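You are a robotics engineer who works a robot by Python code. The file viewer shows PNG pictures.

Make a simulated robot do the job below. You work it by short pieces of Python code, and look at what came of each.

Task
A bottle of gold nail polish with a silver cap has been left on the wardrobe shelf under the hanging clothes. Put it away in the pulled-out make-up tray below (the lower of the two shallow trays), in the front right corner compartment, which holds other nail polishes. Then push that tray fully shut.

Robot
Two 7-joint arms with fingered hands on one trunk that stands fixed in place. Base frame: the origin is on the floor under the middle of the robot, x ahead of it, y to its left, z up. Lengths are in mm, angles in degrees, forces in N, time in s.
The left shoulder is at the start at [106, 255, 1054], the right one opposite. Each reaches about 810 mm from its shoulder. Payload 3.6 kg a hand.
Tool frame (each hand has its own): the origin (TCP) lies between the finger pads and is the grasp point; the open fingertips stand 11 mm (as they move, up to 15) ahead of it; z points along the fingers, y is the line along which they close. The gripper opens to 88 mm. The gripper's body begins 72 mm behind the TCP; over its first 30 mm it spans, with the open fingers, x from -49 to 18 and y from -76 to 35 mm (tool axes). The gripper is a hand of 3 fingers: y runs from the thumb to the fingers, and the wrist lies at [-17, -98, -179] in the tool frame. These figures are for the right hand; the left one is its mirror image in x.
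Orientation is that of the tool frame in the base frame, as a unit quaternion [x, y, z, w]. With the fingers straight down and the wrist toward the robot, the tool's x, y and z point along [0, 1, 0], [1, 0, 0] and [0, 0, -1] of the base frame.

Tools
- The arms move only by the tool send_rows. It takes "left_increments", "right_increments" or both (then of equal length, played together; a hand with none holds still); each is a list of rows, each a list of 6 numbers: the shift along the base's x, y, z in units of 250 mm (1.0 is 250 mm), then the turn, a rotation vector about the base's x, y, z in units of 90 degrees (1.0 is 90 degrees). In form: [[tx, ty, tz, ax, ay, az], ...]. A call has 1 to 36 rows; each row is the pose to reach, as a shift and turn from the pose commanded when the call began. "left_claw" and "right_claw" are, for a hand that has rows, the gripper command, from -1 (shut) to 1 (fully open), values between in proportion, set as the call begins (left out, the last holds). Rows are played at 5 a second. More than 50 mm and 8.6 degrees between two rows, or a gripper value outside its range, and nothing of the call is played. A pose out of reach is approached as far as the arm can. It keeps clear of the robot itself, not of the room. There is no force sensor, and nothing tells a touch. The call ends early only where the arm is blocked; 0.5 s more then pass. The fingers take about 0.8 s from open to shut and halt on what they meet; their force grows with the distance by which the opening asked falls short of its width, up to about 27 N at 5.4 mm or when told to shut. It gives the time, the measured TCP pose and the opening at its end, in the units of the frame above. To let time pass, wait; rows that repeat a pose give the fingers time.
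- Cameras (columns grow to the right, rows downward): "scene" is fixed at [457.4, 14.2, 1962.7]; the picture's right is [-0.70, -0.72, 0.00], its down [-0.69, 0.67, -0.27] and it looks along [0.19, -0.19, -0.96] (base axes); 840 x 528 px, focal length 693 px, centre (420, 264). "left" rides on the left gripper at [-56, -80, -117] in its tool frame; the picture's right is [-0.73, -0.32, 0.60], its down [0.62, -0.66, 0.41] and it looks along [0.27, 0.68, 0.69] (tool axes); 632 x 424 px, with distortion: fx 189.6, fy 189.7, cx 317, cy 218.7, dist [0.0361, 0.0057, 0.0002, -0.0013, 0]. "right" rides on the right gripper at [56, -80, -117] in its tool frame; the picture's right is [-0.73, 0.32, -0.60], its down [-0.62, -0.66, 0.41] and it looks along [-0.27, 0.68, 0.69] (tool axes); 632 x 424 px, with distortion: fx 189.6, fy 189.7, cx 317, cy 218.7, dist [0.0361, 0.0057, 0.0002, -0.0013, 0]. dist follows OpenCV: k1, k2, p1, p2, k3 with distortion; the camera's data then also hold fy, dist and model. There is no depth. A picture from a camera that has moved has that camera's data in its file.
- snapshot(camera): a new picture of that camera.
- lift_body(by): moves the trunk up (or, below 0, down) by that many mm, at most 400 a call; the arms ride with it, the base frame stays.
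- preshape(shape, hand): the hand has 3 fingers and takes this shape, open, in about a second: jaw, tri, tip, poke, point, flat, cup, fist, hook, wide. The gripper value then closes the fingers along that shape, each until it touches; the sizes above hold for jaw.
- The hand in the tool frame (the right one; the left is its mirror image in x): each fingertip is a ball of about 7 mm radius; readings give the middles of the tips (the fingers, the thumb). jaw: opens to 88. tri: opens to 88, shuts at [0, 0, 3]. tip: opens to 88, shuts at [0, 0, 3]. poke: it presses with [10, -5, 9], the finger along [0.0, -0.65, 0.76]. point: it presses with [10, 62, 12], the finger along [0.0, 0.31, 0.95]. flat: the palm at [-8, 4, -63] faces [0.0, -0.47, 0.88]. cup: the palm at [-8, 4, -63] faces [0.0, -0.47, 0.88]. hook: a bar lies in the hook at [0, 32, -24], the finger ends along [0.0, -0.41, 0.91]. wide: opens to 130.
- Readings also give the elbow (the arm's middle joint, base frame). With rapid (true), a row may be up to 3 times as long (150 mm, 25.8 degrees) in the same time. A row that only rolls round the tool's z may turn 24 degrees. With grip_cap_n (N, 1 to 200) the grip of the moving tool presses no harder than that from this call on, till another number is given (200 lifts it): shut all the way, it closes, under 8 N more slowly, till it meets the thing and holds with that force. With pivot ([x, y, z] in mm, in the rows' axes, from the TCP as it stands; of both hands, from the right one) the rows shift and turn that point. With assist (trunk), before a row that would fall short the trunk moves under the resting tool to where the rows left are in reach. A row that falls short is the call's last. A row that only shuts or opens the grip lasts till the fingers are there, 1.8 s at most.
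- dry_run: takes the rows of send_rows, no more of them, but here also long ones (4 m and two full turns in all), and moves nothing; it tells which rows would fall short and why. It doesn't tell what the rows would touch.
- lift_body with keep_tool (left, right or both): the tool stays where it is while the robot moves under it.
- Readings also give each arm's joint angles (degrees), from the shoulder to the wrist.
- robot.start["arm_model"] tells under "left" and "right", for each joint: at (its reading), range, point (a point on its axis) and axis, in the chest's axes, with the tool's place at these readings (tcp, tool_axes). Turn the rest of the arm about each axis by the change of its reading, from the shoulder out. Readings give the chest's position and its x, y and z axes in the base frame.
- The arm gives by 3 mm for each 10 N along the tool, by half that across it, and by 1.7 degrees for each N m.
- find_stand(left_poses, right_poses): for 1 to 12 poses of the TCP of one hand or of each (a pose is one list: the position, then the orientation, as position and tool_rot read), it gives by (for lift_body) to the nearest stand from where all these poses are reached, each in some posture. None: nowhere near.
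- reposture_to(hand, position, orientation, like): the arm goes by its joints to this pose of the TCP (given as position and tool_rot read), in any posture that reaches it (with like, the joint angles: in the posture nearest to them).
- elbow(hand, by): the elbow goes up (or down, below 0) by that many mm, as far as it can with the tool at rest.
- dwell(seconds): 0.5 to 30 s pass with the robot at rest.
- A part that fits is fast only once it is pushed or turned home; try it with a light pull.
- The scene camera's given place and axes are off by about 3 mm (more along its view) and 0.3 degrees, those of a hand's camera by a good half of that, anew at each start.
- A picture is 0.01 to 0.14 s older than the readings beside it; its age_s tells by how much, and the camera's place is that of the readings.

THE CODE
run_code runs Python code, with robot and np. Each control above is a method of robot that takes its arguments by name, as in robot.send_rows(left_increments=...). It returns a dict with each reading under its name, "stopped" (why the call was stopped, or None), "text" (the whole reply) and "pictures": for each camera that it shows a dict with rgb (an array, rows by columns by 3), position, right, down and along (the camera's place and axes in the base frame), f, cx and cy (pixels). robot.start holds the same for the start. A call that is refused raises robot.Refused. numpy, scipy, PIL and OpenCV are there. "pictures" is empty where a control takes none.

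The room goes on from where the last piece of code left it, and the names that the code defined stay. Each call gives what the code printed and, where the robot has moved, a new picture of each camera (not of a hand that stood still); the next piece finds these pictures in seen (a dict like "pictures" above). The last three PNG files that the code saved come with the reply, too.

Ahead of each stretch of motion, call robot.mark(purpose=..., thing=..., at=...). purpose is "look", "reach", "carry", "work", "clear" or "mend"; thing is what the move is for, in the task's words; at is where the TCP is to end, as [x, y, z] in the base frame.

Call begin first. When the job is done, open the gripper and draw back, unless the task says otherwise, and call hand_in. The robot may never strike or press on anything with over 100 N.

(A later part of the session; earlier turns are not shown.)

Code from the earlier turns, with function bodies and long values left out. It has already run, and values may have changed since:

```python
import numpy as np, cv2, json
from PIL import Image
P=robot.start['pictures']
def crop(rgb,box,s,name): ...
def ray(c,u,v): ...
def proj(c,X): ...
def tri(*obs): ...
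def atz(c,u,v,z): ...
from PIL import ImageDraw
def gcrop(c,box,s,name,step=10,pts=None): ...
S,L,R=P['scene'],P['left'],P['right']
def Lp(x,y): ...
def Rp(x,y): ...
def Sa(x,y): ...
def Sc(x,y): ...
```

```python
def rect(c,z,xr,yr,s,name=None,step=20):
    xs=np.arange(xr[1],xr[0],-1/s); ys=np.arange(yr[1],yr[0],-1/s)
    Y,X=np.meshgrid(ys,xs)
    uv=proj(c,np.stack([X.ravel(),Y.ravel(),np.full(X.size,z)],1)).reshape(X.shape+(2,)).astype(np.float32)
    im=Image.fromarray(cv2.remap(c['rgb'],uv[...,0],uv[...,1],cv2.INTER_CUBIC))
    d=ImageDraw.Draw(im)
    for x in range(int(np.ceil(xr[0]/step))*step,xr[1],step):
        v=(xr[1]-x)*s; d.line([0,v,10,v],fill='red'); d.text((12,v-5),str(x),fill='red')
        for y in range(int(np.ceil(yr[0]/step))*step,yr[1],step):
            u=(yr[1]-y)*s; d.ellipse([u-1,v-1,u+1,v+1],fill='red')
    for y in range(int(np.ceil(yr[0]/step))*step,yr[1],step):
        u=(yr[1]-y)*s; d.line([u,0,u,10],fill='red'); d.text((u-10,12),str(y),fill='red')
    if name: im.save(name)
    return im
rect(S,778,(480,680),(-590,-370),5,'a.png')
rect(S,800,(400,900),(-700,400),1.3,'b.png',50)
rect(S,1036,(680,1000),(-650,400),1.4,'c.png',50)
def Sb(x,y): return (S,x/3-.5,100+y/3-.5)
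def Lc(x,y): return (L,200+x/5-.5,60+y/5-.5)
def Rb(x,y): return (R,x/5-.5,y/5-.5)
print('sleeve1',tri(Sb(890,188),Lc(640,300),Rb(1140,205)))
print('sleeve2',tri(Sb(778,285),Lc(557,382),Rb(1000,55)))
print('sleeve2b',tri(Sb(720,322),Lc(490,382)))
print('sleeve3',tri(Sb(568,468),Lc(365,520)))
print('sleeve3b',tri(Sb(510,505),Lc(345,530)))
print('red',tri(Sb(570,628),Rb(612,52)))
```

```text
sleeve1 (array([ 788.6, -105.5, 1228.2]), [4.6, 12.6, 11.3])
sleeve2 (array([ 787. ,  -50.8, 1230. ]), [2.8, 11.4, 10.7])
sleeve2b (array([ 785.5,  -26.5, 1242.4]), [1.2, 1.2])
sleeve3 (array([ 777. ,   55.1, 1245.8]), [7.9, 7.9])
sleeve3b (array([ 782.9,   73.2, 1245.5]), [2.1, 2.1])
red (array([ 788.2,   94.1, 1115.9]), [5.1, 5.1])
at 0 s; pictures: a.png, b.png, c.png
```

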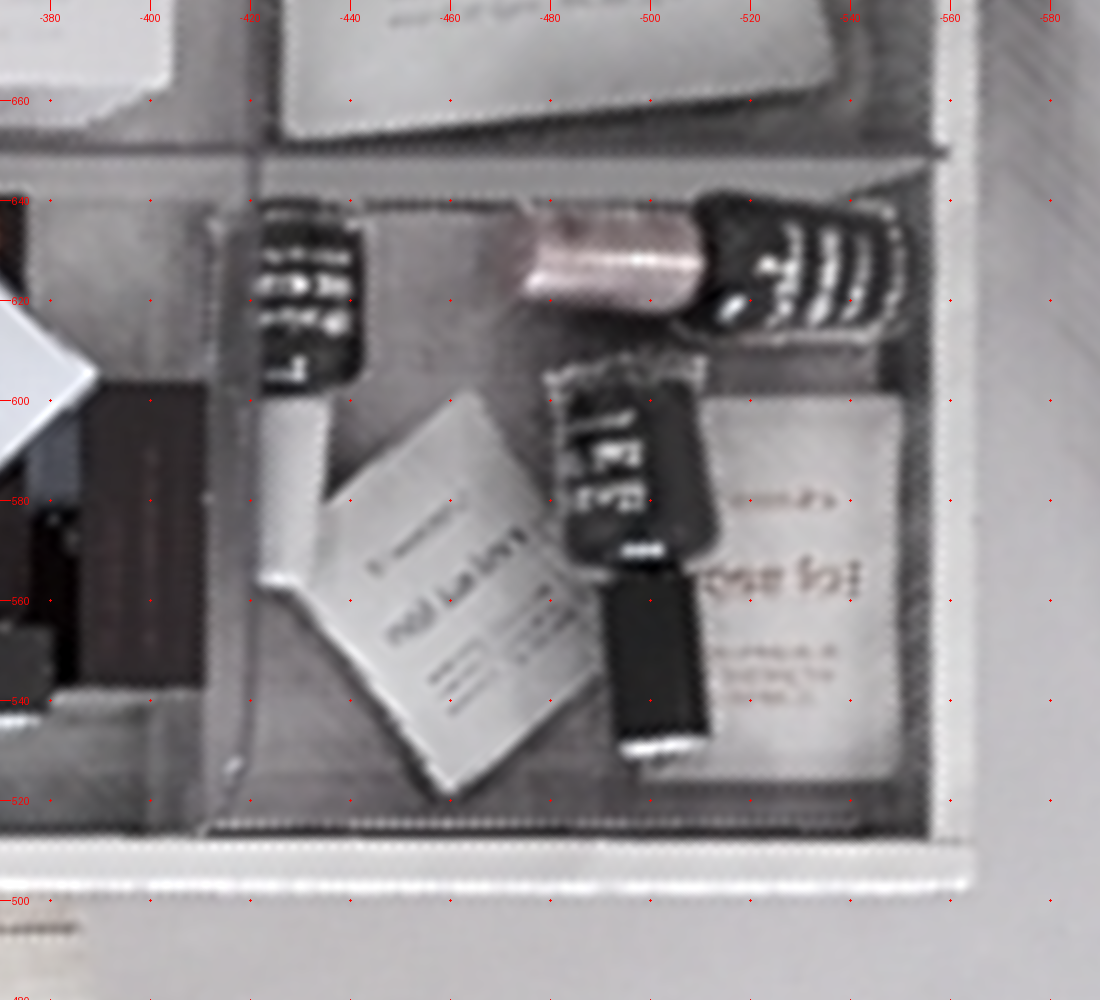

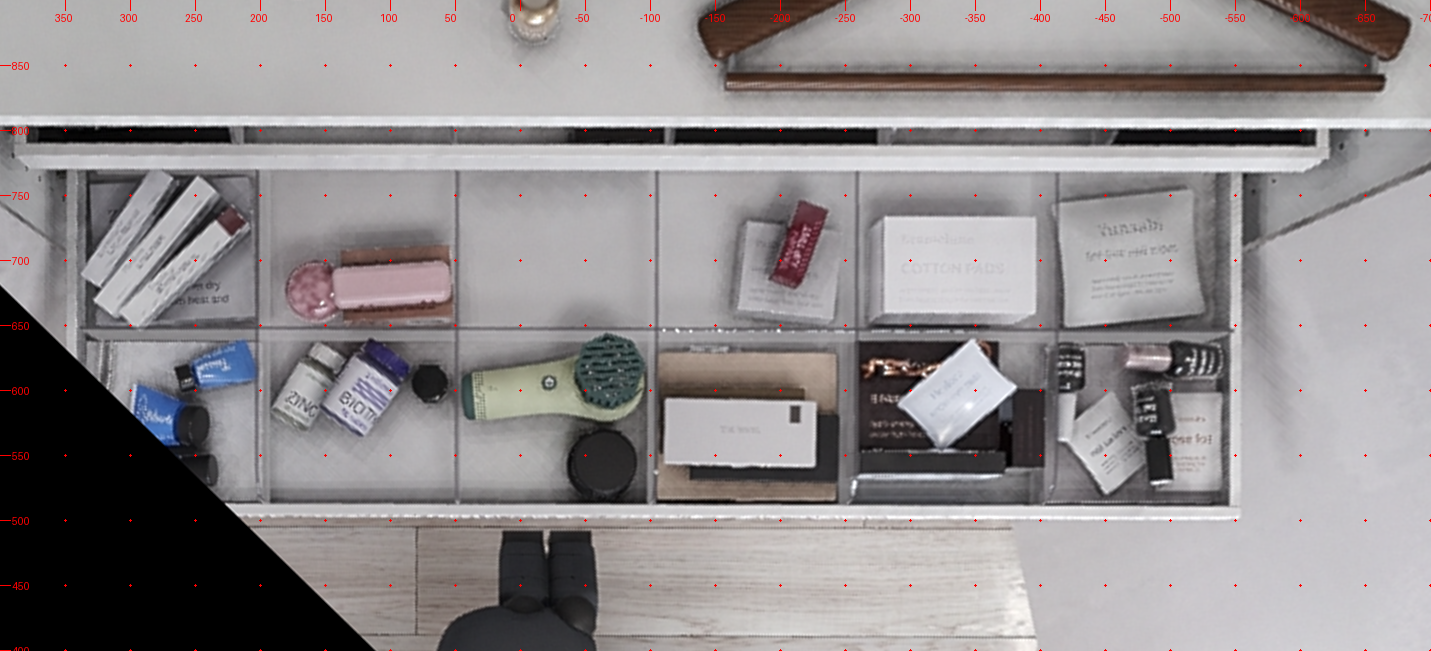

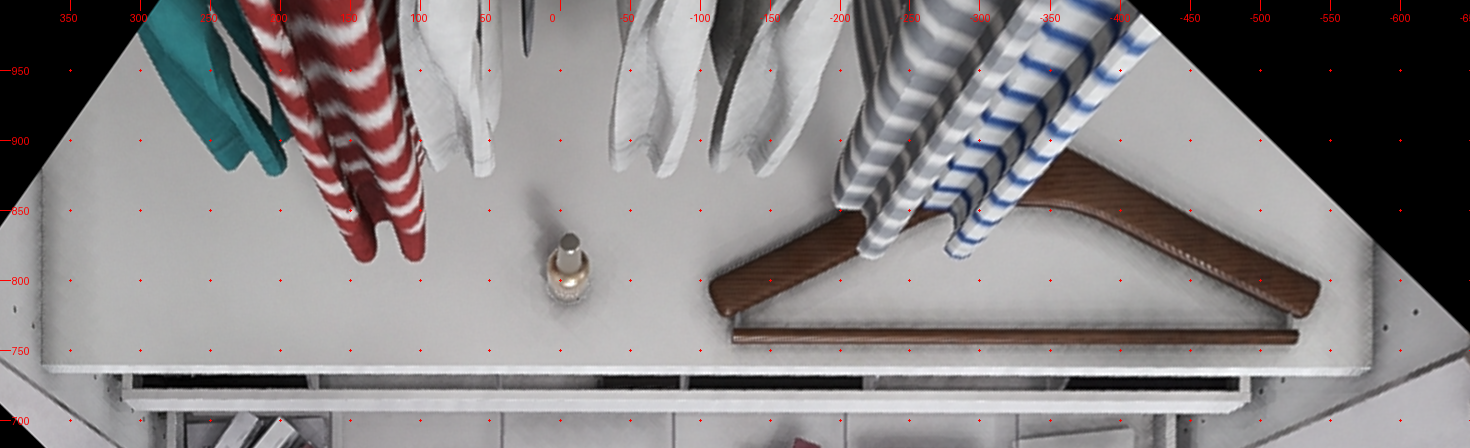

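```python
from scipy.spatial.transform import Rotation as Ro, Slerp
print('door bottom',atz(S,568,277,60),atz(S,655,331,60),atz(S,568,277,0),atz(S,655,331,0))
print('door corner',tri((S,655,331),(R,186,392)))
print('door hinge line',[atz(S,595,5,z) for z in (1000,1100,1150,1200)],[atz(S,547.5,129,z) for z in (700,750,800)])
gcrop(S,(670,50,840,220),6,'a.png',20)
gcrop(S,(380,390,600,528),5,'b.png',20)
AM=robot.start['arm_model']['right']
def fk(q,st=robot.start,hand='right'):
    A=robot.start['arm_model'][hand]
    Rm=np.eye(3);t=np.zeros(3);pts=[]
    for i in range(7):
        a=np.array(A['axis'][i]);a=a/np.linalg.norm(a);p=np.array(A['point'][i])
        pts.append(Rm@p+t)
        r=Ro.from_rotvec(a*np.radians(q[i]-A['at'][i])).as_matrix()
        t=t+Rm@(p-r@p);Rm=Rm@r
    C=np.array(st['chest axes']).T;c=np.array(st['chest position'])
    return C@(Rm@np.array(A['tcp'])+t)+c, C@Rm@np.array(A['tool_axes']).T, [C@p+c for p in pts]
print(fk(robot.start['right_joint angles']))
help(robot.dry_run)
```

```text
door bottom [ 514.2 -626.2   60. ] [ 241.3 -684.9   60. ] [ 516.  -646.4    0. ] [ 234.4 -707.     0. ]
door corner (array([ 254.9, -641.1,  179.3]), [0.1, 0.1])
door hinge line [array([ 761. , -673.9, 1000. ]), array([ 729.5, -602.4, 1100. ]), array([ 713.7, -566.7, 1150. ]), array([ 698., -531., 1200.])] [array([ 730.1, -606.7,  700. ]), array([ 719.3, -582.1,  750. ]), array([ 708.5, -557.6,  800. ])]
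(array([ 431.59707238, -403.05011977, 1352.33566513]), array([[-7.32096423e-04,  9.99962108e-01,  3.01057754e-03],
       [ 1.00000079e+00,  7.55098094e-04,  3.56783561e-04],
       [ 3.56629664e-04,  3.01150513e-03, -9.99963160e-01]]), [array([ 106.74939, -185.99893, 1053.8844 ]), array([ 106.66123765, -253.99905   , 1053.92975243]), array([ 133.23172534, -320.38085942, 1114.38171681]), array([ 205.1261059 , -454.49707451, 1273.72184135]), array([ 247.26207826, -462.83226968, 1360.28603248]), array([ 333.32225515, -419.99990393, 1530.92680177]), array([ 366.53806175, -419.9362968 , 1487.1311175 ])])
Help on function call in module __main__:

call(**given)
at 0 s; pictures: a.png, b.png
```

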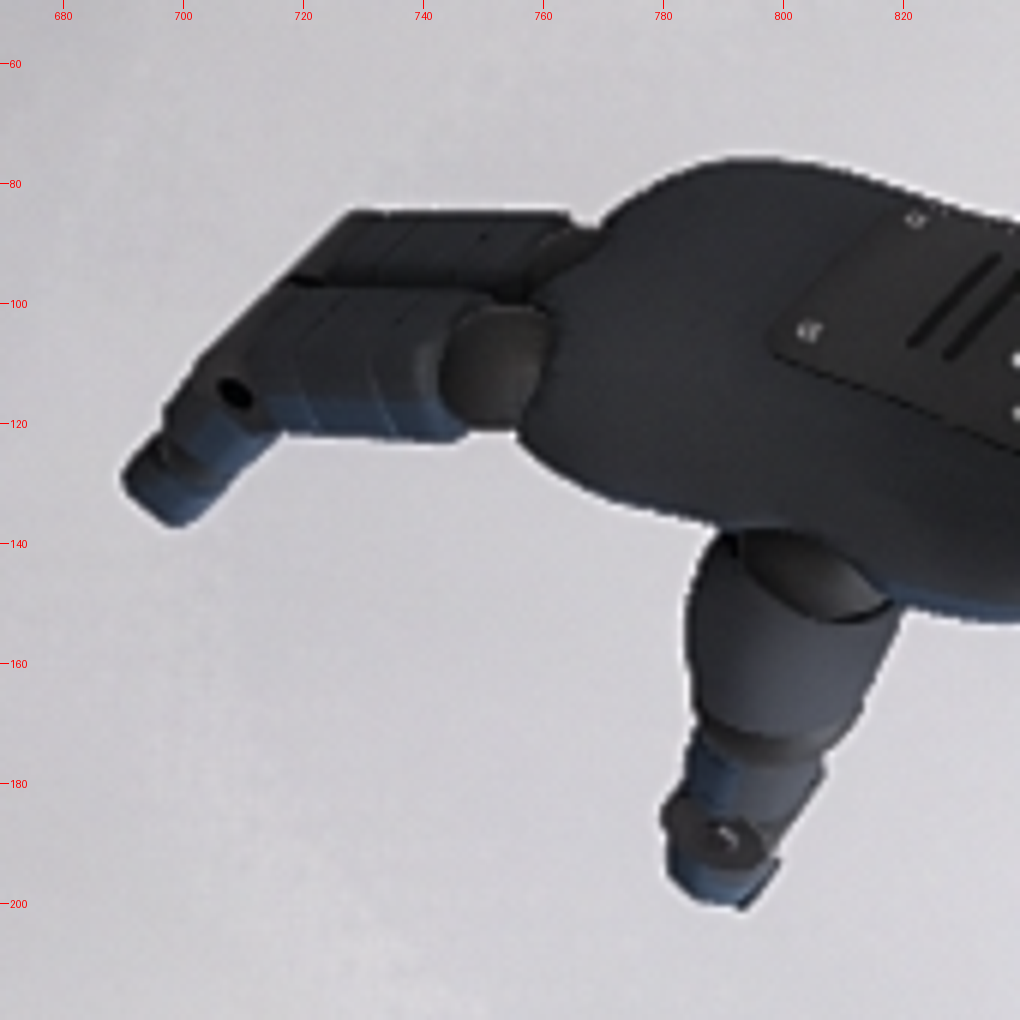

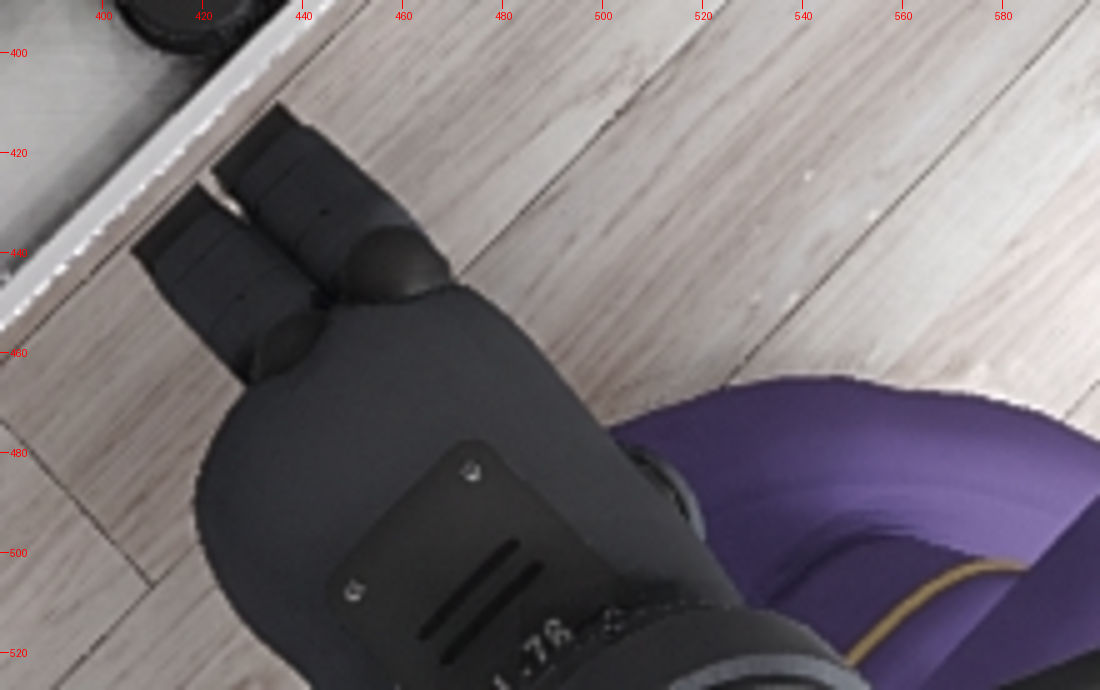

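```python
st=robot.start
cmd={'p':np.array(st['right_position'],float),'R':Ro.from_quat(st['right_tool_rot'])}
def RZ(a): return Ro.from_euler('z',a,degrees=True)
def RY(a): return Ro.from_euler('y',a,degrees=True)
def RX(a): return Ro.from_euler('x',a,degrees=True)
R0=Ro.from_matrix(np.array([[0,0,1],[0,-1,0],[1,0,0]]).T)  # x up, y right, z forward
def ori(yaw,pitch): return RZ(yaw)*RY(pitch)*R0
def rows_of(poses):
    return [list(np.r_[(np.array(p)-cmd['p'])/250,(r*cmd['R'].inv()).as_rotvec(degrees=True)/90].astype(float)) for p,r in poses]
Rg=ori(32,10); G=np.array([795,-4,1093.]); zg=Rg.apply([0,0,1])
pre=G-95*zg
way=[(pre,Rg),(G,Rg),(G+[-20,-10,25],Rg),([660,-120,1110],ori(25,25)),([590,-350,1000],ori(5,70)),([580,-455,880],ori(0,88)),([580,-455,798],ori(0,88))]
r=robot.dry_run(right_increments=rows_of(way)); print(r['text']); print({k:v for k,v in r.items() if k not in('text','pictures')})
```

```text
every row is in reach
right fingertips at the last pose, as now bent (base frame): [[589.0, -505.0, 797.0], [569.0, -505.0, 796.0], [579.0, -403.0, 798.0]]
{'stopped': None, 'every row is in reach': '', 'right fingertips at the last pose, as now bent (base frame)': [[589.0, -505.0, 797.0], [569.0, -505.0, 796.0], [579.0, -403.0, 798.0]]}
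at 0 s; pictures: scene
```

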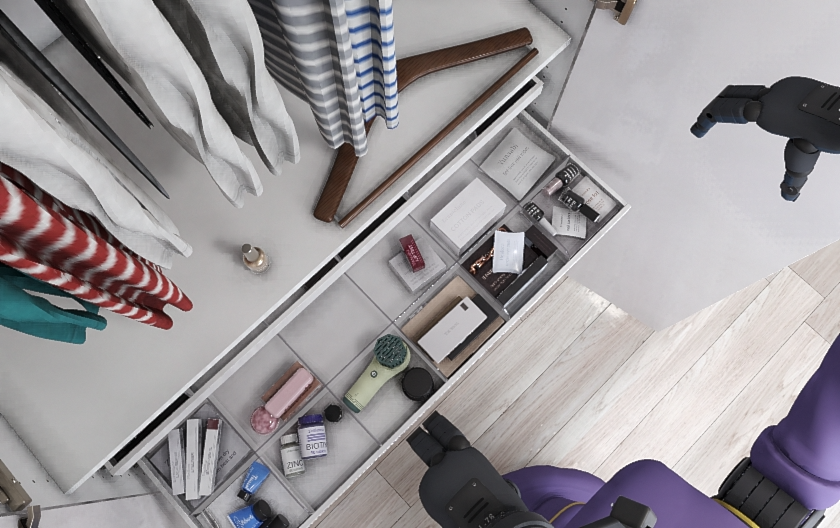

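```python
from scipy.interpolate import CubicSpline, PchipInterpolator
from scipy.spatial.transform import RotationSpline
def path(way,n,ease=True):
    ps=np.array([cmd['p']]+[np.array(w[0],float) for w in way]); rs=Ro.concatenate([cmd['R']]+[w[1] for w in way])
    d=[max(np.linalg.norm(ps[i+1]-ps[i])/50,np.degrees((rs[i+1]*rs[i].inv()).magnitude())/8.6,1e-3) for i in range(len(ps)-1)]
    s=np.r_[0,np.cumsum(d)]; s/=s[-1]
    t=np.arange(1,n+1)/n
    if ease:
        tt=np.linspace(0,1,1001); v=np.minimum(1,np.minimum(tt,1-tt)/0.22); v=np.sin(v*np.pi/2); c=np.cumsum(v); c=(c-c[0])/(c[-1]-c[0]); t=np.interp(t,tt,c)
    if len(ps)>2:
        Pp=PchipInterpolator(s,ps)(t)
        rv=(rs*rs[0].inv()).as_rotvec(); Rr=Ro.from_rotvec(PchipInterpolator(s,rv)(t))*rs[0]
    else:
        Pp=ps[0]+np.outer(t,ps[1]-ps[0]); Rr=Slerp(s,rs)(t)
    out=[(Pp[i],Rr[i]) for i in range(n)]
    a=[(cmd['p'],cmd['R'])]+out
    print('max step',round(max(np.linalg.norm(a[i+1][0]-a[i][0]) for i in range(n)),1),round(max(np.degrees((a[i+1][1]*a[i][1].inv()).magnitude()) for i in range(n)),1))
    return out
def play(poses,claw=None,**kw):
    global st
    if claw is not None: kw['right_claw']=claw
    r=robot.send_rows(right_increments=rows_of(poses),**kw)
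    st=r
    if r['stopped'] is None: cmd['p'],cmd['R']=np.array(poses[-1][0],float),poses[-1][1]
    else: cmd['p'],cmd['R']=np.array(r['right_position'],float),Ro.from_quat(r['right_tool_rot'])
    print('stopped',r['stopped']); print(r['text'])
    print('err',(np.array(r['right_position'])-poses[-1][0]).round(1),(Ro.from_quat(r['right_tool_rot'])*poses[-1][1].inv()).as_rotvec(degrees=True).round(1))
    return r
def claw(w): return w/44-1
pre=G-80*zg
pp=path([(pre-70*zg+[0,-25,15],ori(28,20)),(pre,Rg)],19)
print(np.array([p for p,_ in pp]).round())
d=robot.dry_run(right_increments=rows_of(pp)); print(d['text'])
if 'every row is in reach' in d['text']:
    robot.mark(purpose='reach',thing='gold nail polish bottle',at=[float(v) for v in G])
    r=play(pp,claw(50))
```

```text
max step 35.1 9.3
[[ 438. -401. 1345.]
 [ 443. -392. 1335.]
 [ 453. -377. 1320.]
 [ 465. -359. 1303.]
 [ 479. -339. 1286.]
 [ 494. -318. 1269.]
 [ 510. -297. 1252.]
 [ 527. -275. 1236.]
 [ 545. -253. 1221.]
 [ 564. -230. 1206.]
 [ 583. -207. 1191.]
 [ 603. -184. 1177.]
 [ 624. -160. 1163.]
 [ 645. -136. 1149.]
 [ 666. -111. 1136.]
 [ 688.  -87. 1124.]
 [ 709.  -65. 1115.]
 [ 723.  -51. 1109.]
 [ 728.  -46. 1107.]]
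every row is in reach
right fingertips at the last pose, as now bent (base frame): [[758.0, -85.0, 1118.0], [755.0, -87.0, 1098.0], [701.0, -1.0, 1108.0]]
Traceback (most recent call last):
  File "code7", line 37, in <module>
    r=play(pp,claw(50))
  File "code7", line 23, in play
    r=robot.send_rows(right_increments=rows_of(poses),**kw)
Refused: row 4 steps farther than a row can; nothing moved
at 0 s; pictures: scene
```

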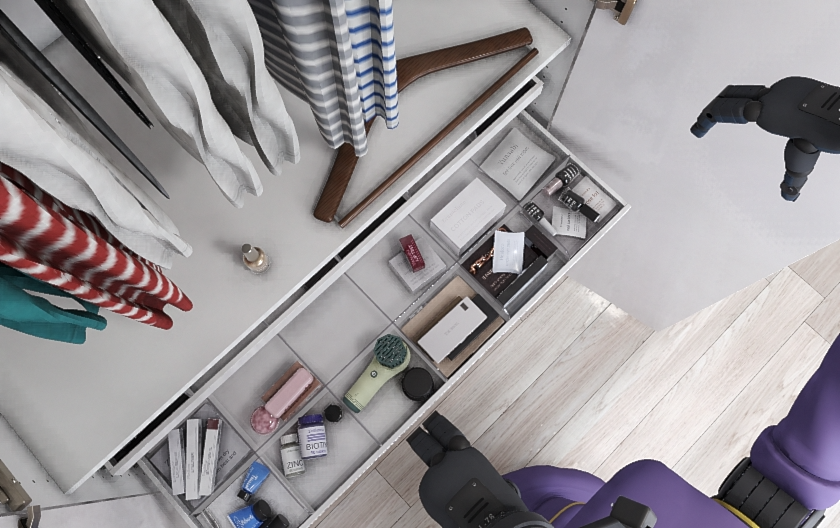

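```python
pp=path([(pre-70*zg+[0,-25,15],ori(28,20)),(pre,Rg)],22)
d=robot.dry_run(right_increments=rows_of(pp)); print(d['text'])
if 'every row is in reach' in d['text']:
    robot.mark(purpose='reach',thing='gold nail polish bottle',at=[float(v) for v in G])
    r=play(pp,claw(50))
```

```text
max step 30.3 8.0
every row is in reach
right fingertips at the last pose, as now bent (base frame): [[758.0, -85.0, 1118.0], [755.0, -87.0, 1098.0], [701.0, -1.0, 1108.0]]
stopped None
time_s: 5.5
left_position: [413.3, 0.3, 1329.8]
left_tool_rot: [0.707, 0.707, 0.0, -0.002]
left_gripper_width: 87.8
left_shape: jaw
left_fingertips: [[-10.4, 51.1, 2.6], [10.6, 50.8, 2.7], [-0.4, -50.5, 1.0]]
left_joint angles: [160.0, 0.9, -72.0, 57.7, 98.2, -115.6, 61.7]
left_elbow: [270.5, 231.9, 1318.3]
right_position: [729.0, -44.3, 1109.1]
right_tool_rot: [0.738, 0.211, 0.616, -0.177]
right_gripper_width: 48.4
right_shape: jaw
right_fingertips: [[9.8, 32.1, 3.5], [-10.0, 31.9, 2.9], [-0.3, -33.2, 1.8]]
right_joint angles: [105.4, 16.9, -79.4, 90.2, 12.4, -81.2, 161.0]
right_elbow: [411.7, -319.0, 1070.2]
right joints allow a turn about the tool's z of: [100.0, -230.0]
trunk travel left (down, up): [-199.0, 558.0]
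chest position: [91.9, -0.1, 1056.2]
chest axes: [[0.9732, 0.0001, -0.2298], [0.0, 1.0, 0.0003], [0.2298, -0.0002, 0.9732]]
err [0.8 1.4 2.2] [-0.1  0.3 -0. ]
at 6 s; pictures: scene, right
```

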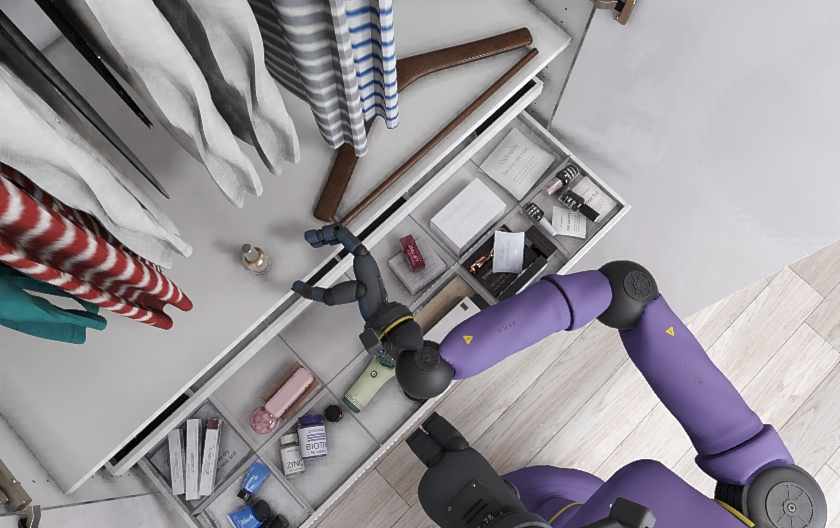

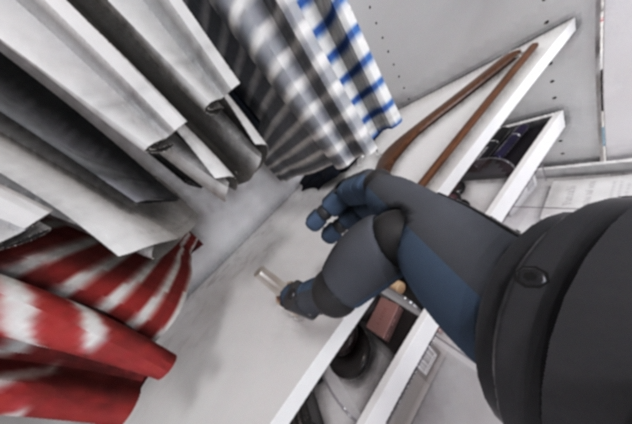

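```python
S1,R1=seen['scene'],seen['right']
L1=robot.snapshot(camera='left')['pictures']['left']
gcrop(R1,(235,245,325,330),12,'a.png')
gcrop(S1,(225,205,405,345),6,'b.png',20)
gcrop(L1,(290,140,450,260),7,'c.png',20)
print(proj(R1,[[795,-4,1111],[795,-4,1075],[795,-4,1036]]))
print({a:b for a,b in R1.items() if a!='rgb'})
```

```text
[[259.06456315 268.67173809]
 [282.88229933 287.62226446]
 [305.34236882 305.6738608 ]]
{'position': array([ 597.5,  -32.4, 1186.1]), 'right': array([-0.445 , -0.6494, -0.6166]), 'down': array([-0.1022,  0.7208, -0.6856]), 'along': array([ 0.8897, -0.2421, -0.3871]), 'f': 189.6, 'cx': 317.0, 'cy': 218.7, 'fy': 189.7, 'dist': array([ 0.0361,  0.0057,  0.0002, -0.0013,  0.    ]), 'model': 'radial', 'age_s': 0.03}
at 6 s; pictures: a.png, b.png, c.png
```

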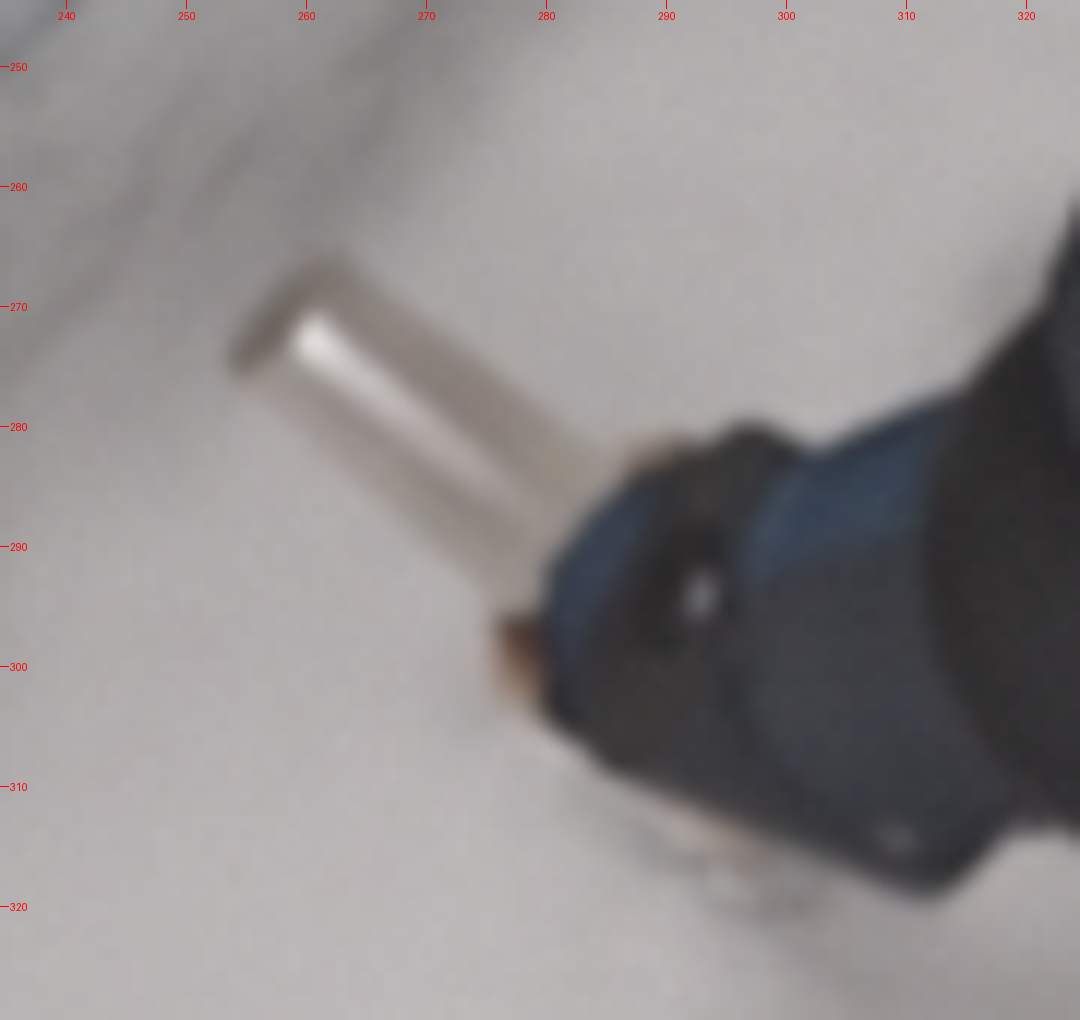

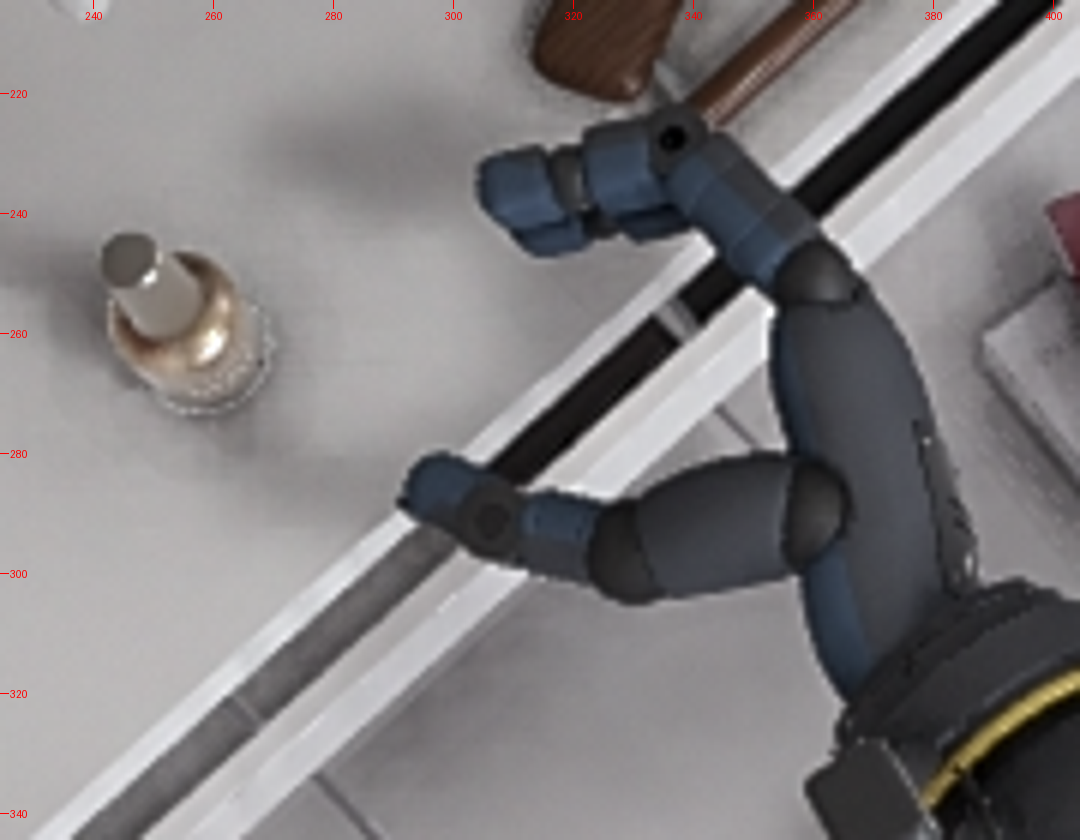

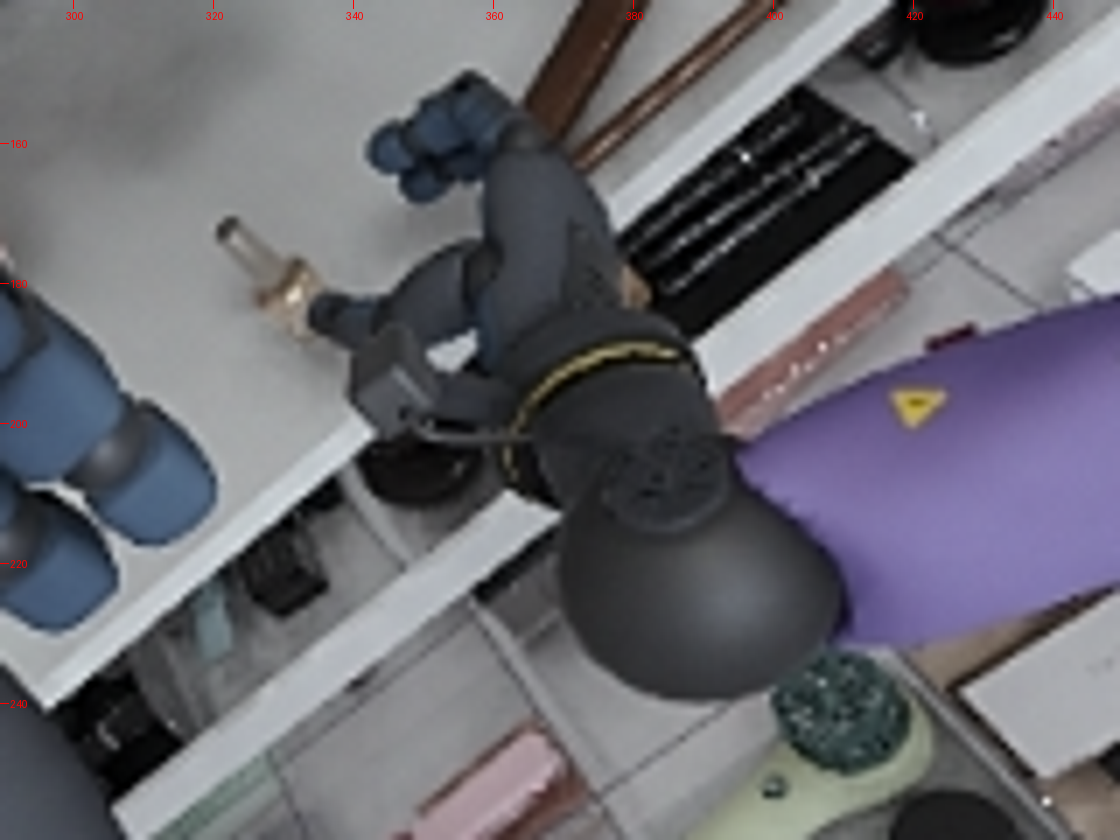

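```python
def tips(st):
    return Ro.from_quat(st['right_tool_rot']).apply(np.array(st['right_fingertips']))+st['right_position']
T=tips(st); print(T.round(1))
print('scene',proj(S1,T).round(1)); print('left',proj(L1,T).round(1)); print('right',proj(R1,T).round(1))
print(tri((S1,246.0,247.6),(R1,258.3,270.5)))
print(tri((S1,246.0,247.6),(R1,258.3,270.5),(L,321.8,172.5),Rp(210,140)))
print(tri((R1,258.3,270.5),(L1,321.9,172.3),Rp(210,140)))
def ring(c,r,z,n=24): return [[c[0]+r*np.cos(a),c[1]+r*np.sin(a),z] for a in np.linspace(0,2*np.pi,n,endpoint=False)]
c=(795,-3)
pts=ring(c,6,1111)+ring(c,8,1075)+ring(c,15,1068)+ring(c,14,1036)
gcrop(S1,(230,215,340,300),10,'a.png',pts=np.vstack([pts,T]))
gcrop(R1,(240,190,370,330),8,'b.png',pts=np.vstack([pts,T]))
gcrop(R1,(480,0,632,250),6,'c.png',20)
```

```text
[[ 750.4  -68.8 1118.1]
 [ 746.8  -70.8 1098.7]
 [ 712.9  -15.2 1108.5]]
scene [[306.5 238. ]
 [311.8 243.4]
 [295.8 288.7]]
left [[344.4 161.7]
 [349.1 166.3]
 [336.3 185.1]]
right [[314.3 224. ]
 [330.3 237. ]
 [295.2 298.7]]
(array([ 797.5,   -3.6, 1109.6]), [1.8, 1.8])
(array([ 796.1,   -3.3, 1110.4]), [2.4, 1.4, 0.7, 1.3])
(array([ 795.2,   -2.4, 1110.4]), [0.3, 0.5, 0.5])
at 6 s; pictures: a.png, b.png, c.png
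```

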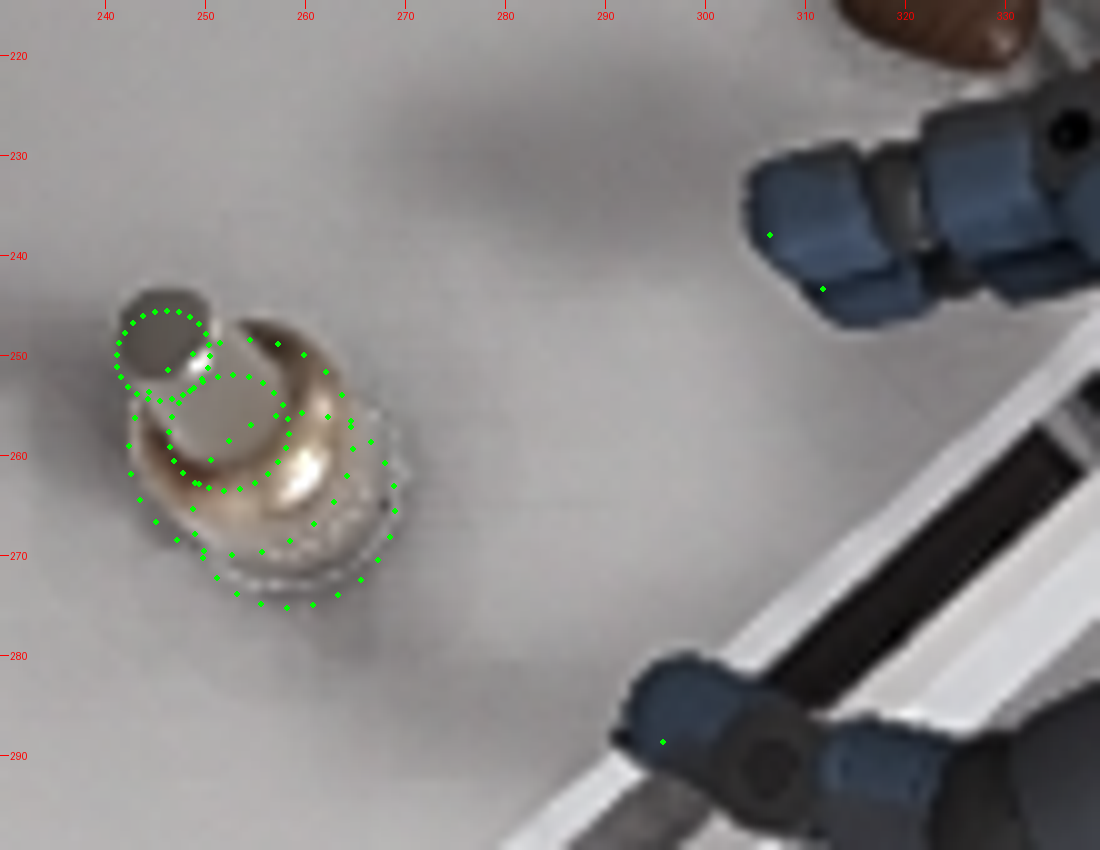

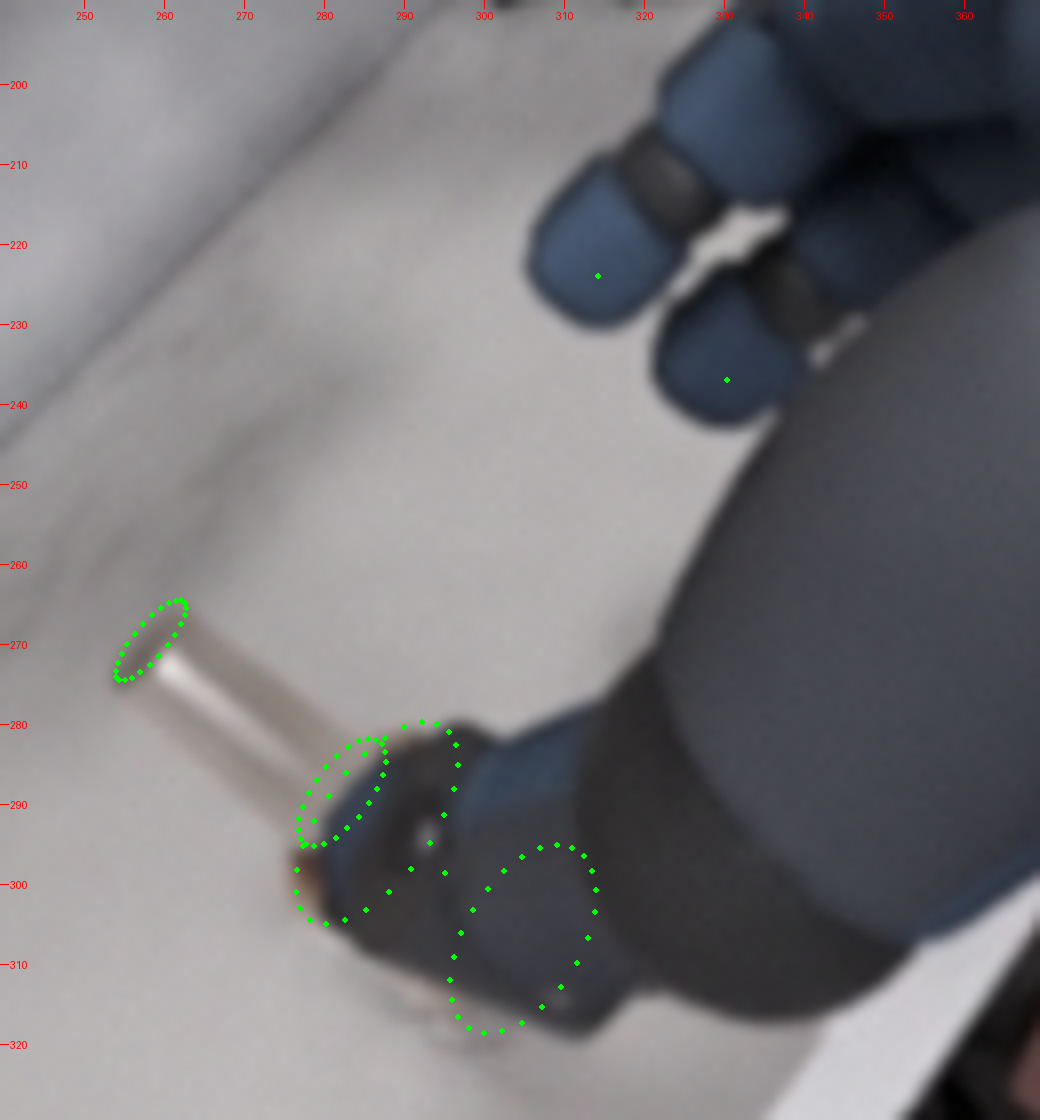

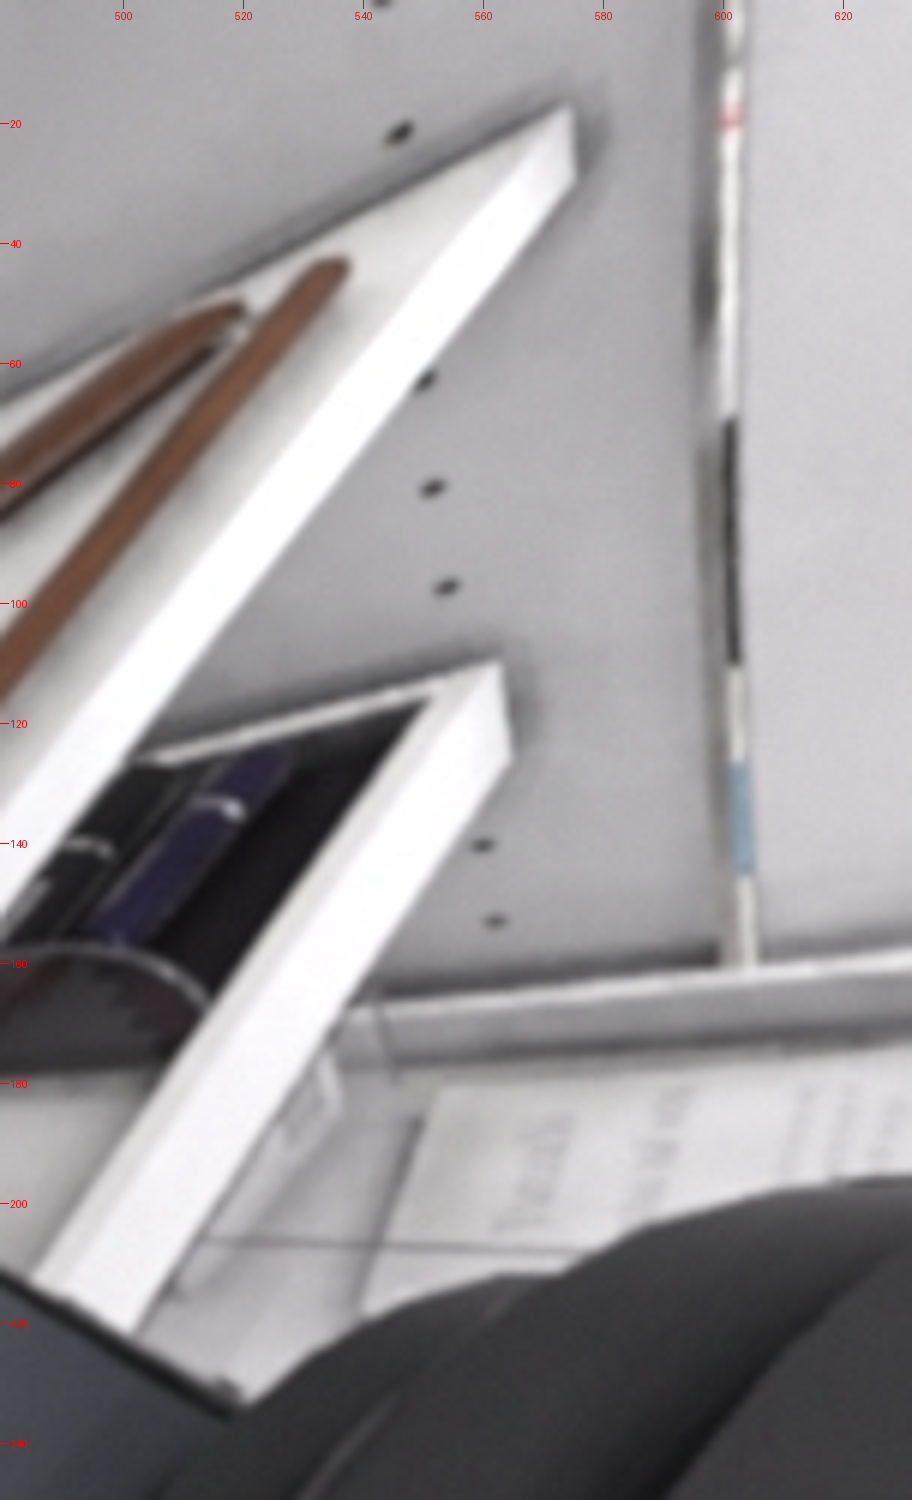

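```python
G=np.array([794.3,-3.6,1091.5])
r=play(path([(G,Rg)],7))
S2=robot.snapshot(camera='scene')['pictures']['scene']; R2=robot.snapshot(camera='right')['pictures']['right']
T=tips(st)
gcrop(S2,(210,200,320,300),9,'a.png',pts=T)
c=(795.3,-2.6)
gcrop(R2,(240,190,370,330),8,'b.png',pts=np.vstack([ring(c,6,1110),ring(c,8,1074),T]))
```

```text
max step 13.6 0.0
stopped None
time_s: 7.5
left_position: [413.3, 0.6, 1329.8]
left_tool_rot: [0.707, 0.707, 0.0, -0.002]
left_gripper_width: 87.8
left_shape: jaw
left_fingertips: [[-10.4, 51.1, 2.6], [10.6, 50.8, 2.7], [-0.4, -50.5, 1.0]]
left_joint angles: [160.1, 0.8, -72.0, 57.5, 98.2, -115.6, 61.7]
left_elbow: [269.5, 228.9, 1317.2]
right_position: [794.3, -3.0, 1091.9]
right_tool_rot: [0.738, 0.211, 0.616, -0.177]
right_gripper_width: 48.4
right_shape: jaw
right_fingertips: [[9.8, 32.1, 3.5], [-10.0, 31.9, 2.9], [-0.3, -33.2, 1.8]]
right_joint angles: [100.5, 3.0, -73.1, 64.4, 4.9, -68.6, 155.3]
right_elbow: [421.0, -243.7, 1049.8]
right joints allow a turn about the tool's z of: [100.0, -110.0]
trunk travel left (down, up): [-199.0, 558.0]
chest position: [92.2, 0.1, 1055.7]
chest axes: [[0.9731, 0.0, -0.2305], [0.0, 1.0, 0.0], [0.2305, 0.0, 0.9731]]
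err [0.  0.6 0.4] [-0.1  0.3 -0. ]
at 8 s; pictures: scene, right, a.png, b.png
```

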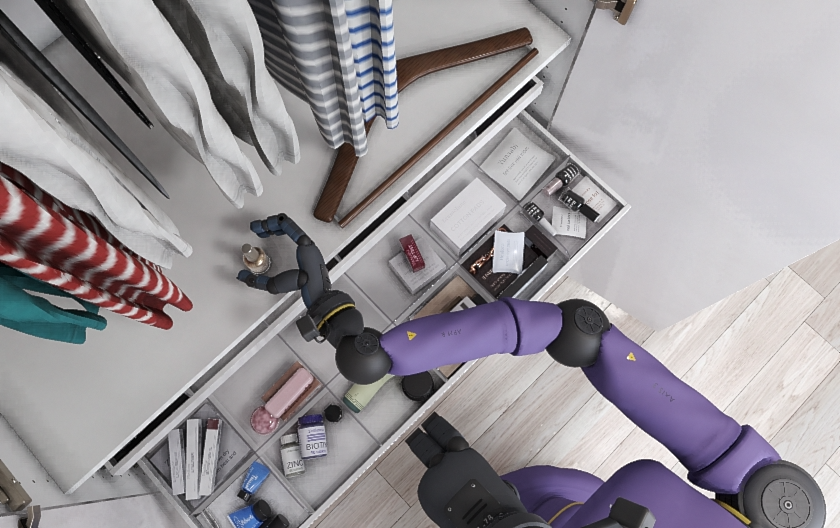

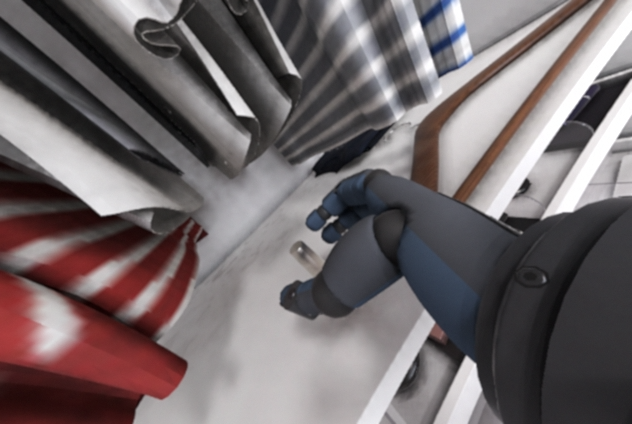

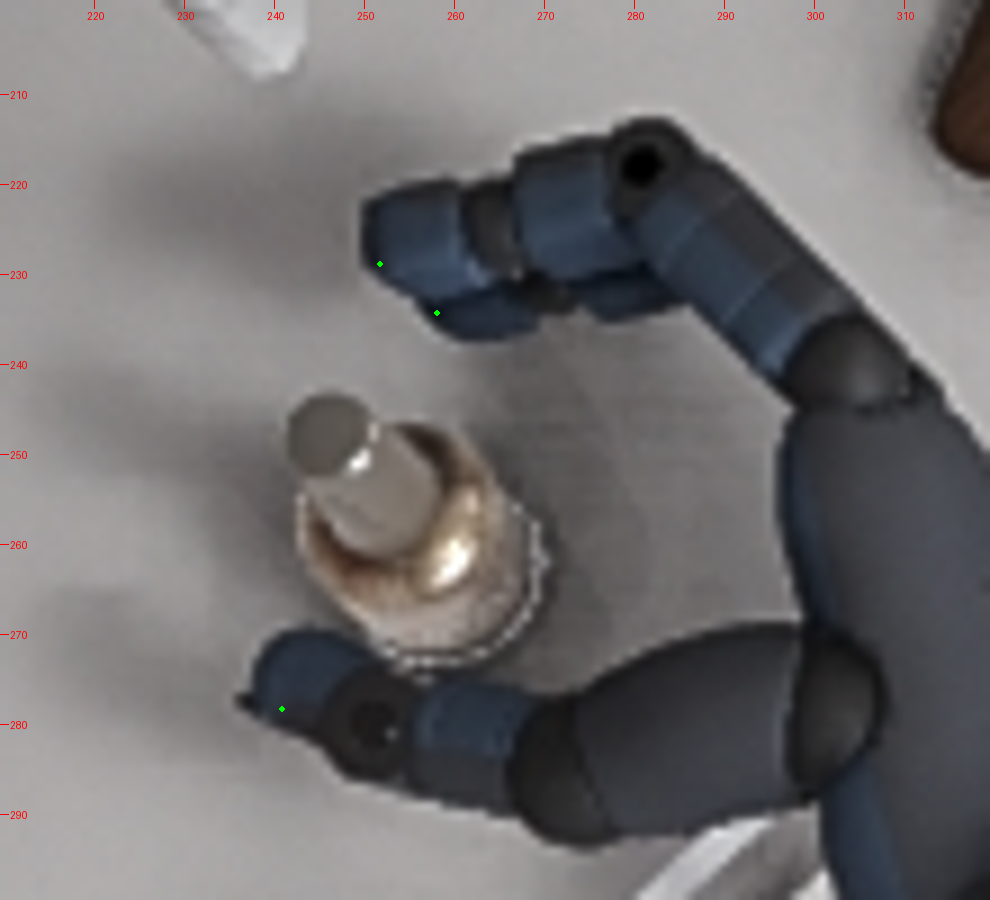

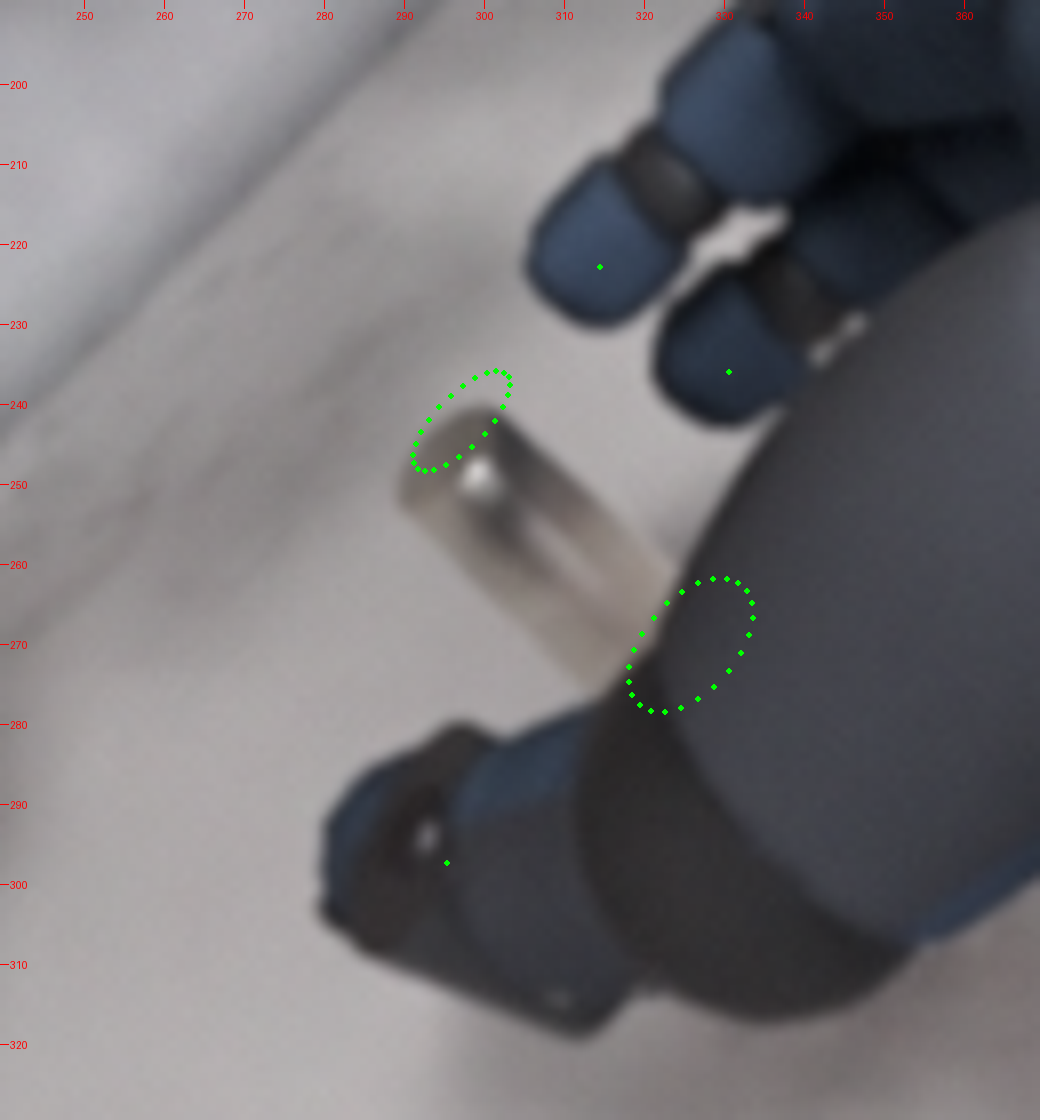

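```python
Rm=Ro.from_quat(st['right_tool_rot']); pm=np.array(st['right_position'])
print(R2['position'], Rm.inv().apply(R2['position']-pm), Rm.inv().apply(R2['along']))
for z in (1108,1109,1110,1111):
    X=atz(R2,295.6,246.0,z); print(z,X,Rm.inv().apply([X[0],X[1],pm[2]]-pm).round(1))
for du,dv in ((0,0),(-1.5,2.5),(-3,3)):
    X,e=tri((S2,246+du,247.6+dv),(R2,295.6,246.0)); print(X,e,Rm.inv().apply([X[0],X[1],pm[2]]-pm).round(1))
print(tri((R2,295.6,246.0),(R1,258.3,270.5),Rp(210,140)))
L2=robot.snapshot(camera='left')['pictures']['left']
gcrop(L2,(300,145,360,205),16,'a.png',pts=np.vstack([ring(c,6,1110),T]))
```

```text
[ 663.2    9.8 1168.3] [  56.4420321   -80.37838892 -116.36847342] [-0.26892085  0.67757873  0.68452658]
1108 [7.970e+02 2.000e-01 1.108e+03] [ 0.7 -1.3  3.9]
1109 [7.948e+02 4.000e-01 1.109e+03] [ 0.4 -2.6  2.2]
1110 [7.926e+02 5.000e-01 1.110e+03] [ 0.1 -3.9  0.4]
1111 [7.903e+02 7.000e-01 1.111e+03] [-0.3 -5.3 -1.4]
[ 799.2   -2.7 1106.9] [2.7, 2.7] [0.8 2.3 4.2]
[ 7.9750e+02 -8.0000e-01  1.1077e+03] [1.0, 1.0] [ 0.7 -0.2  3.8]
[7.9840e+02 1.0000e-01 1.1073e+03] [0.0, 0.0] [ 0.9 -0.5  5. ]
(array([ 7.9810e+02, -6.0000e-01,  1.1085e+03]), [1.1, 1.2, 0.5])
at 8 s; pictures: a.png
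```

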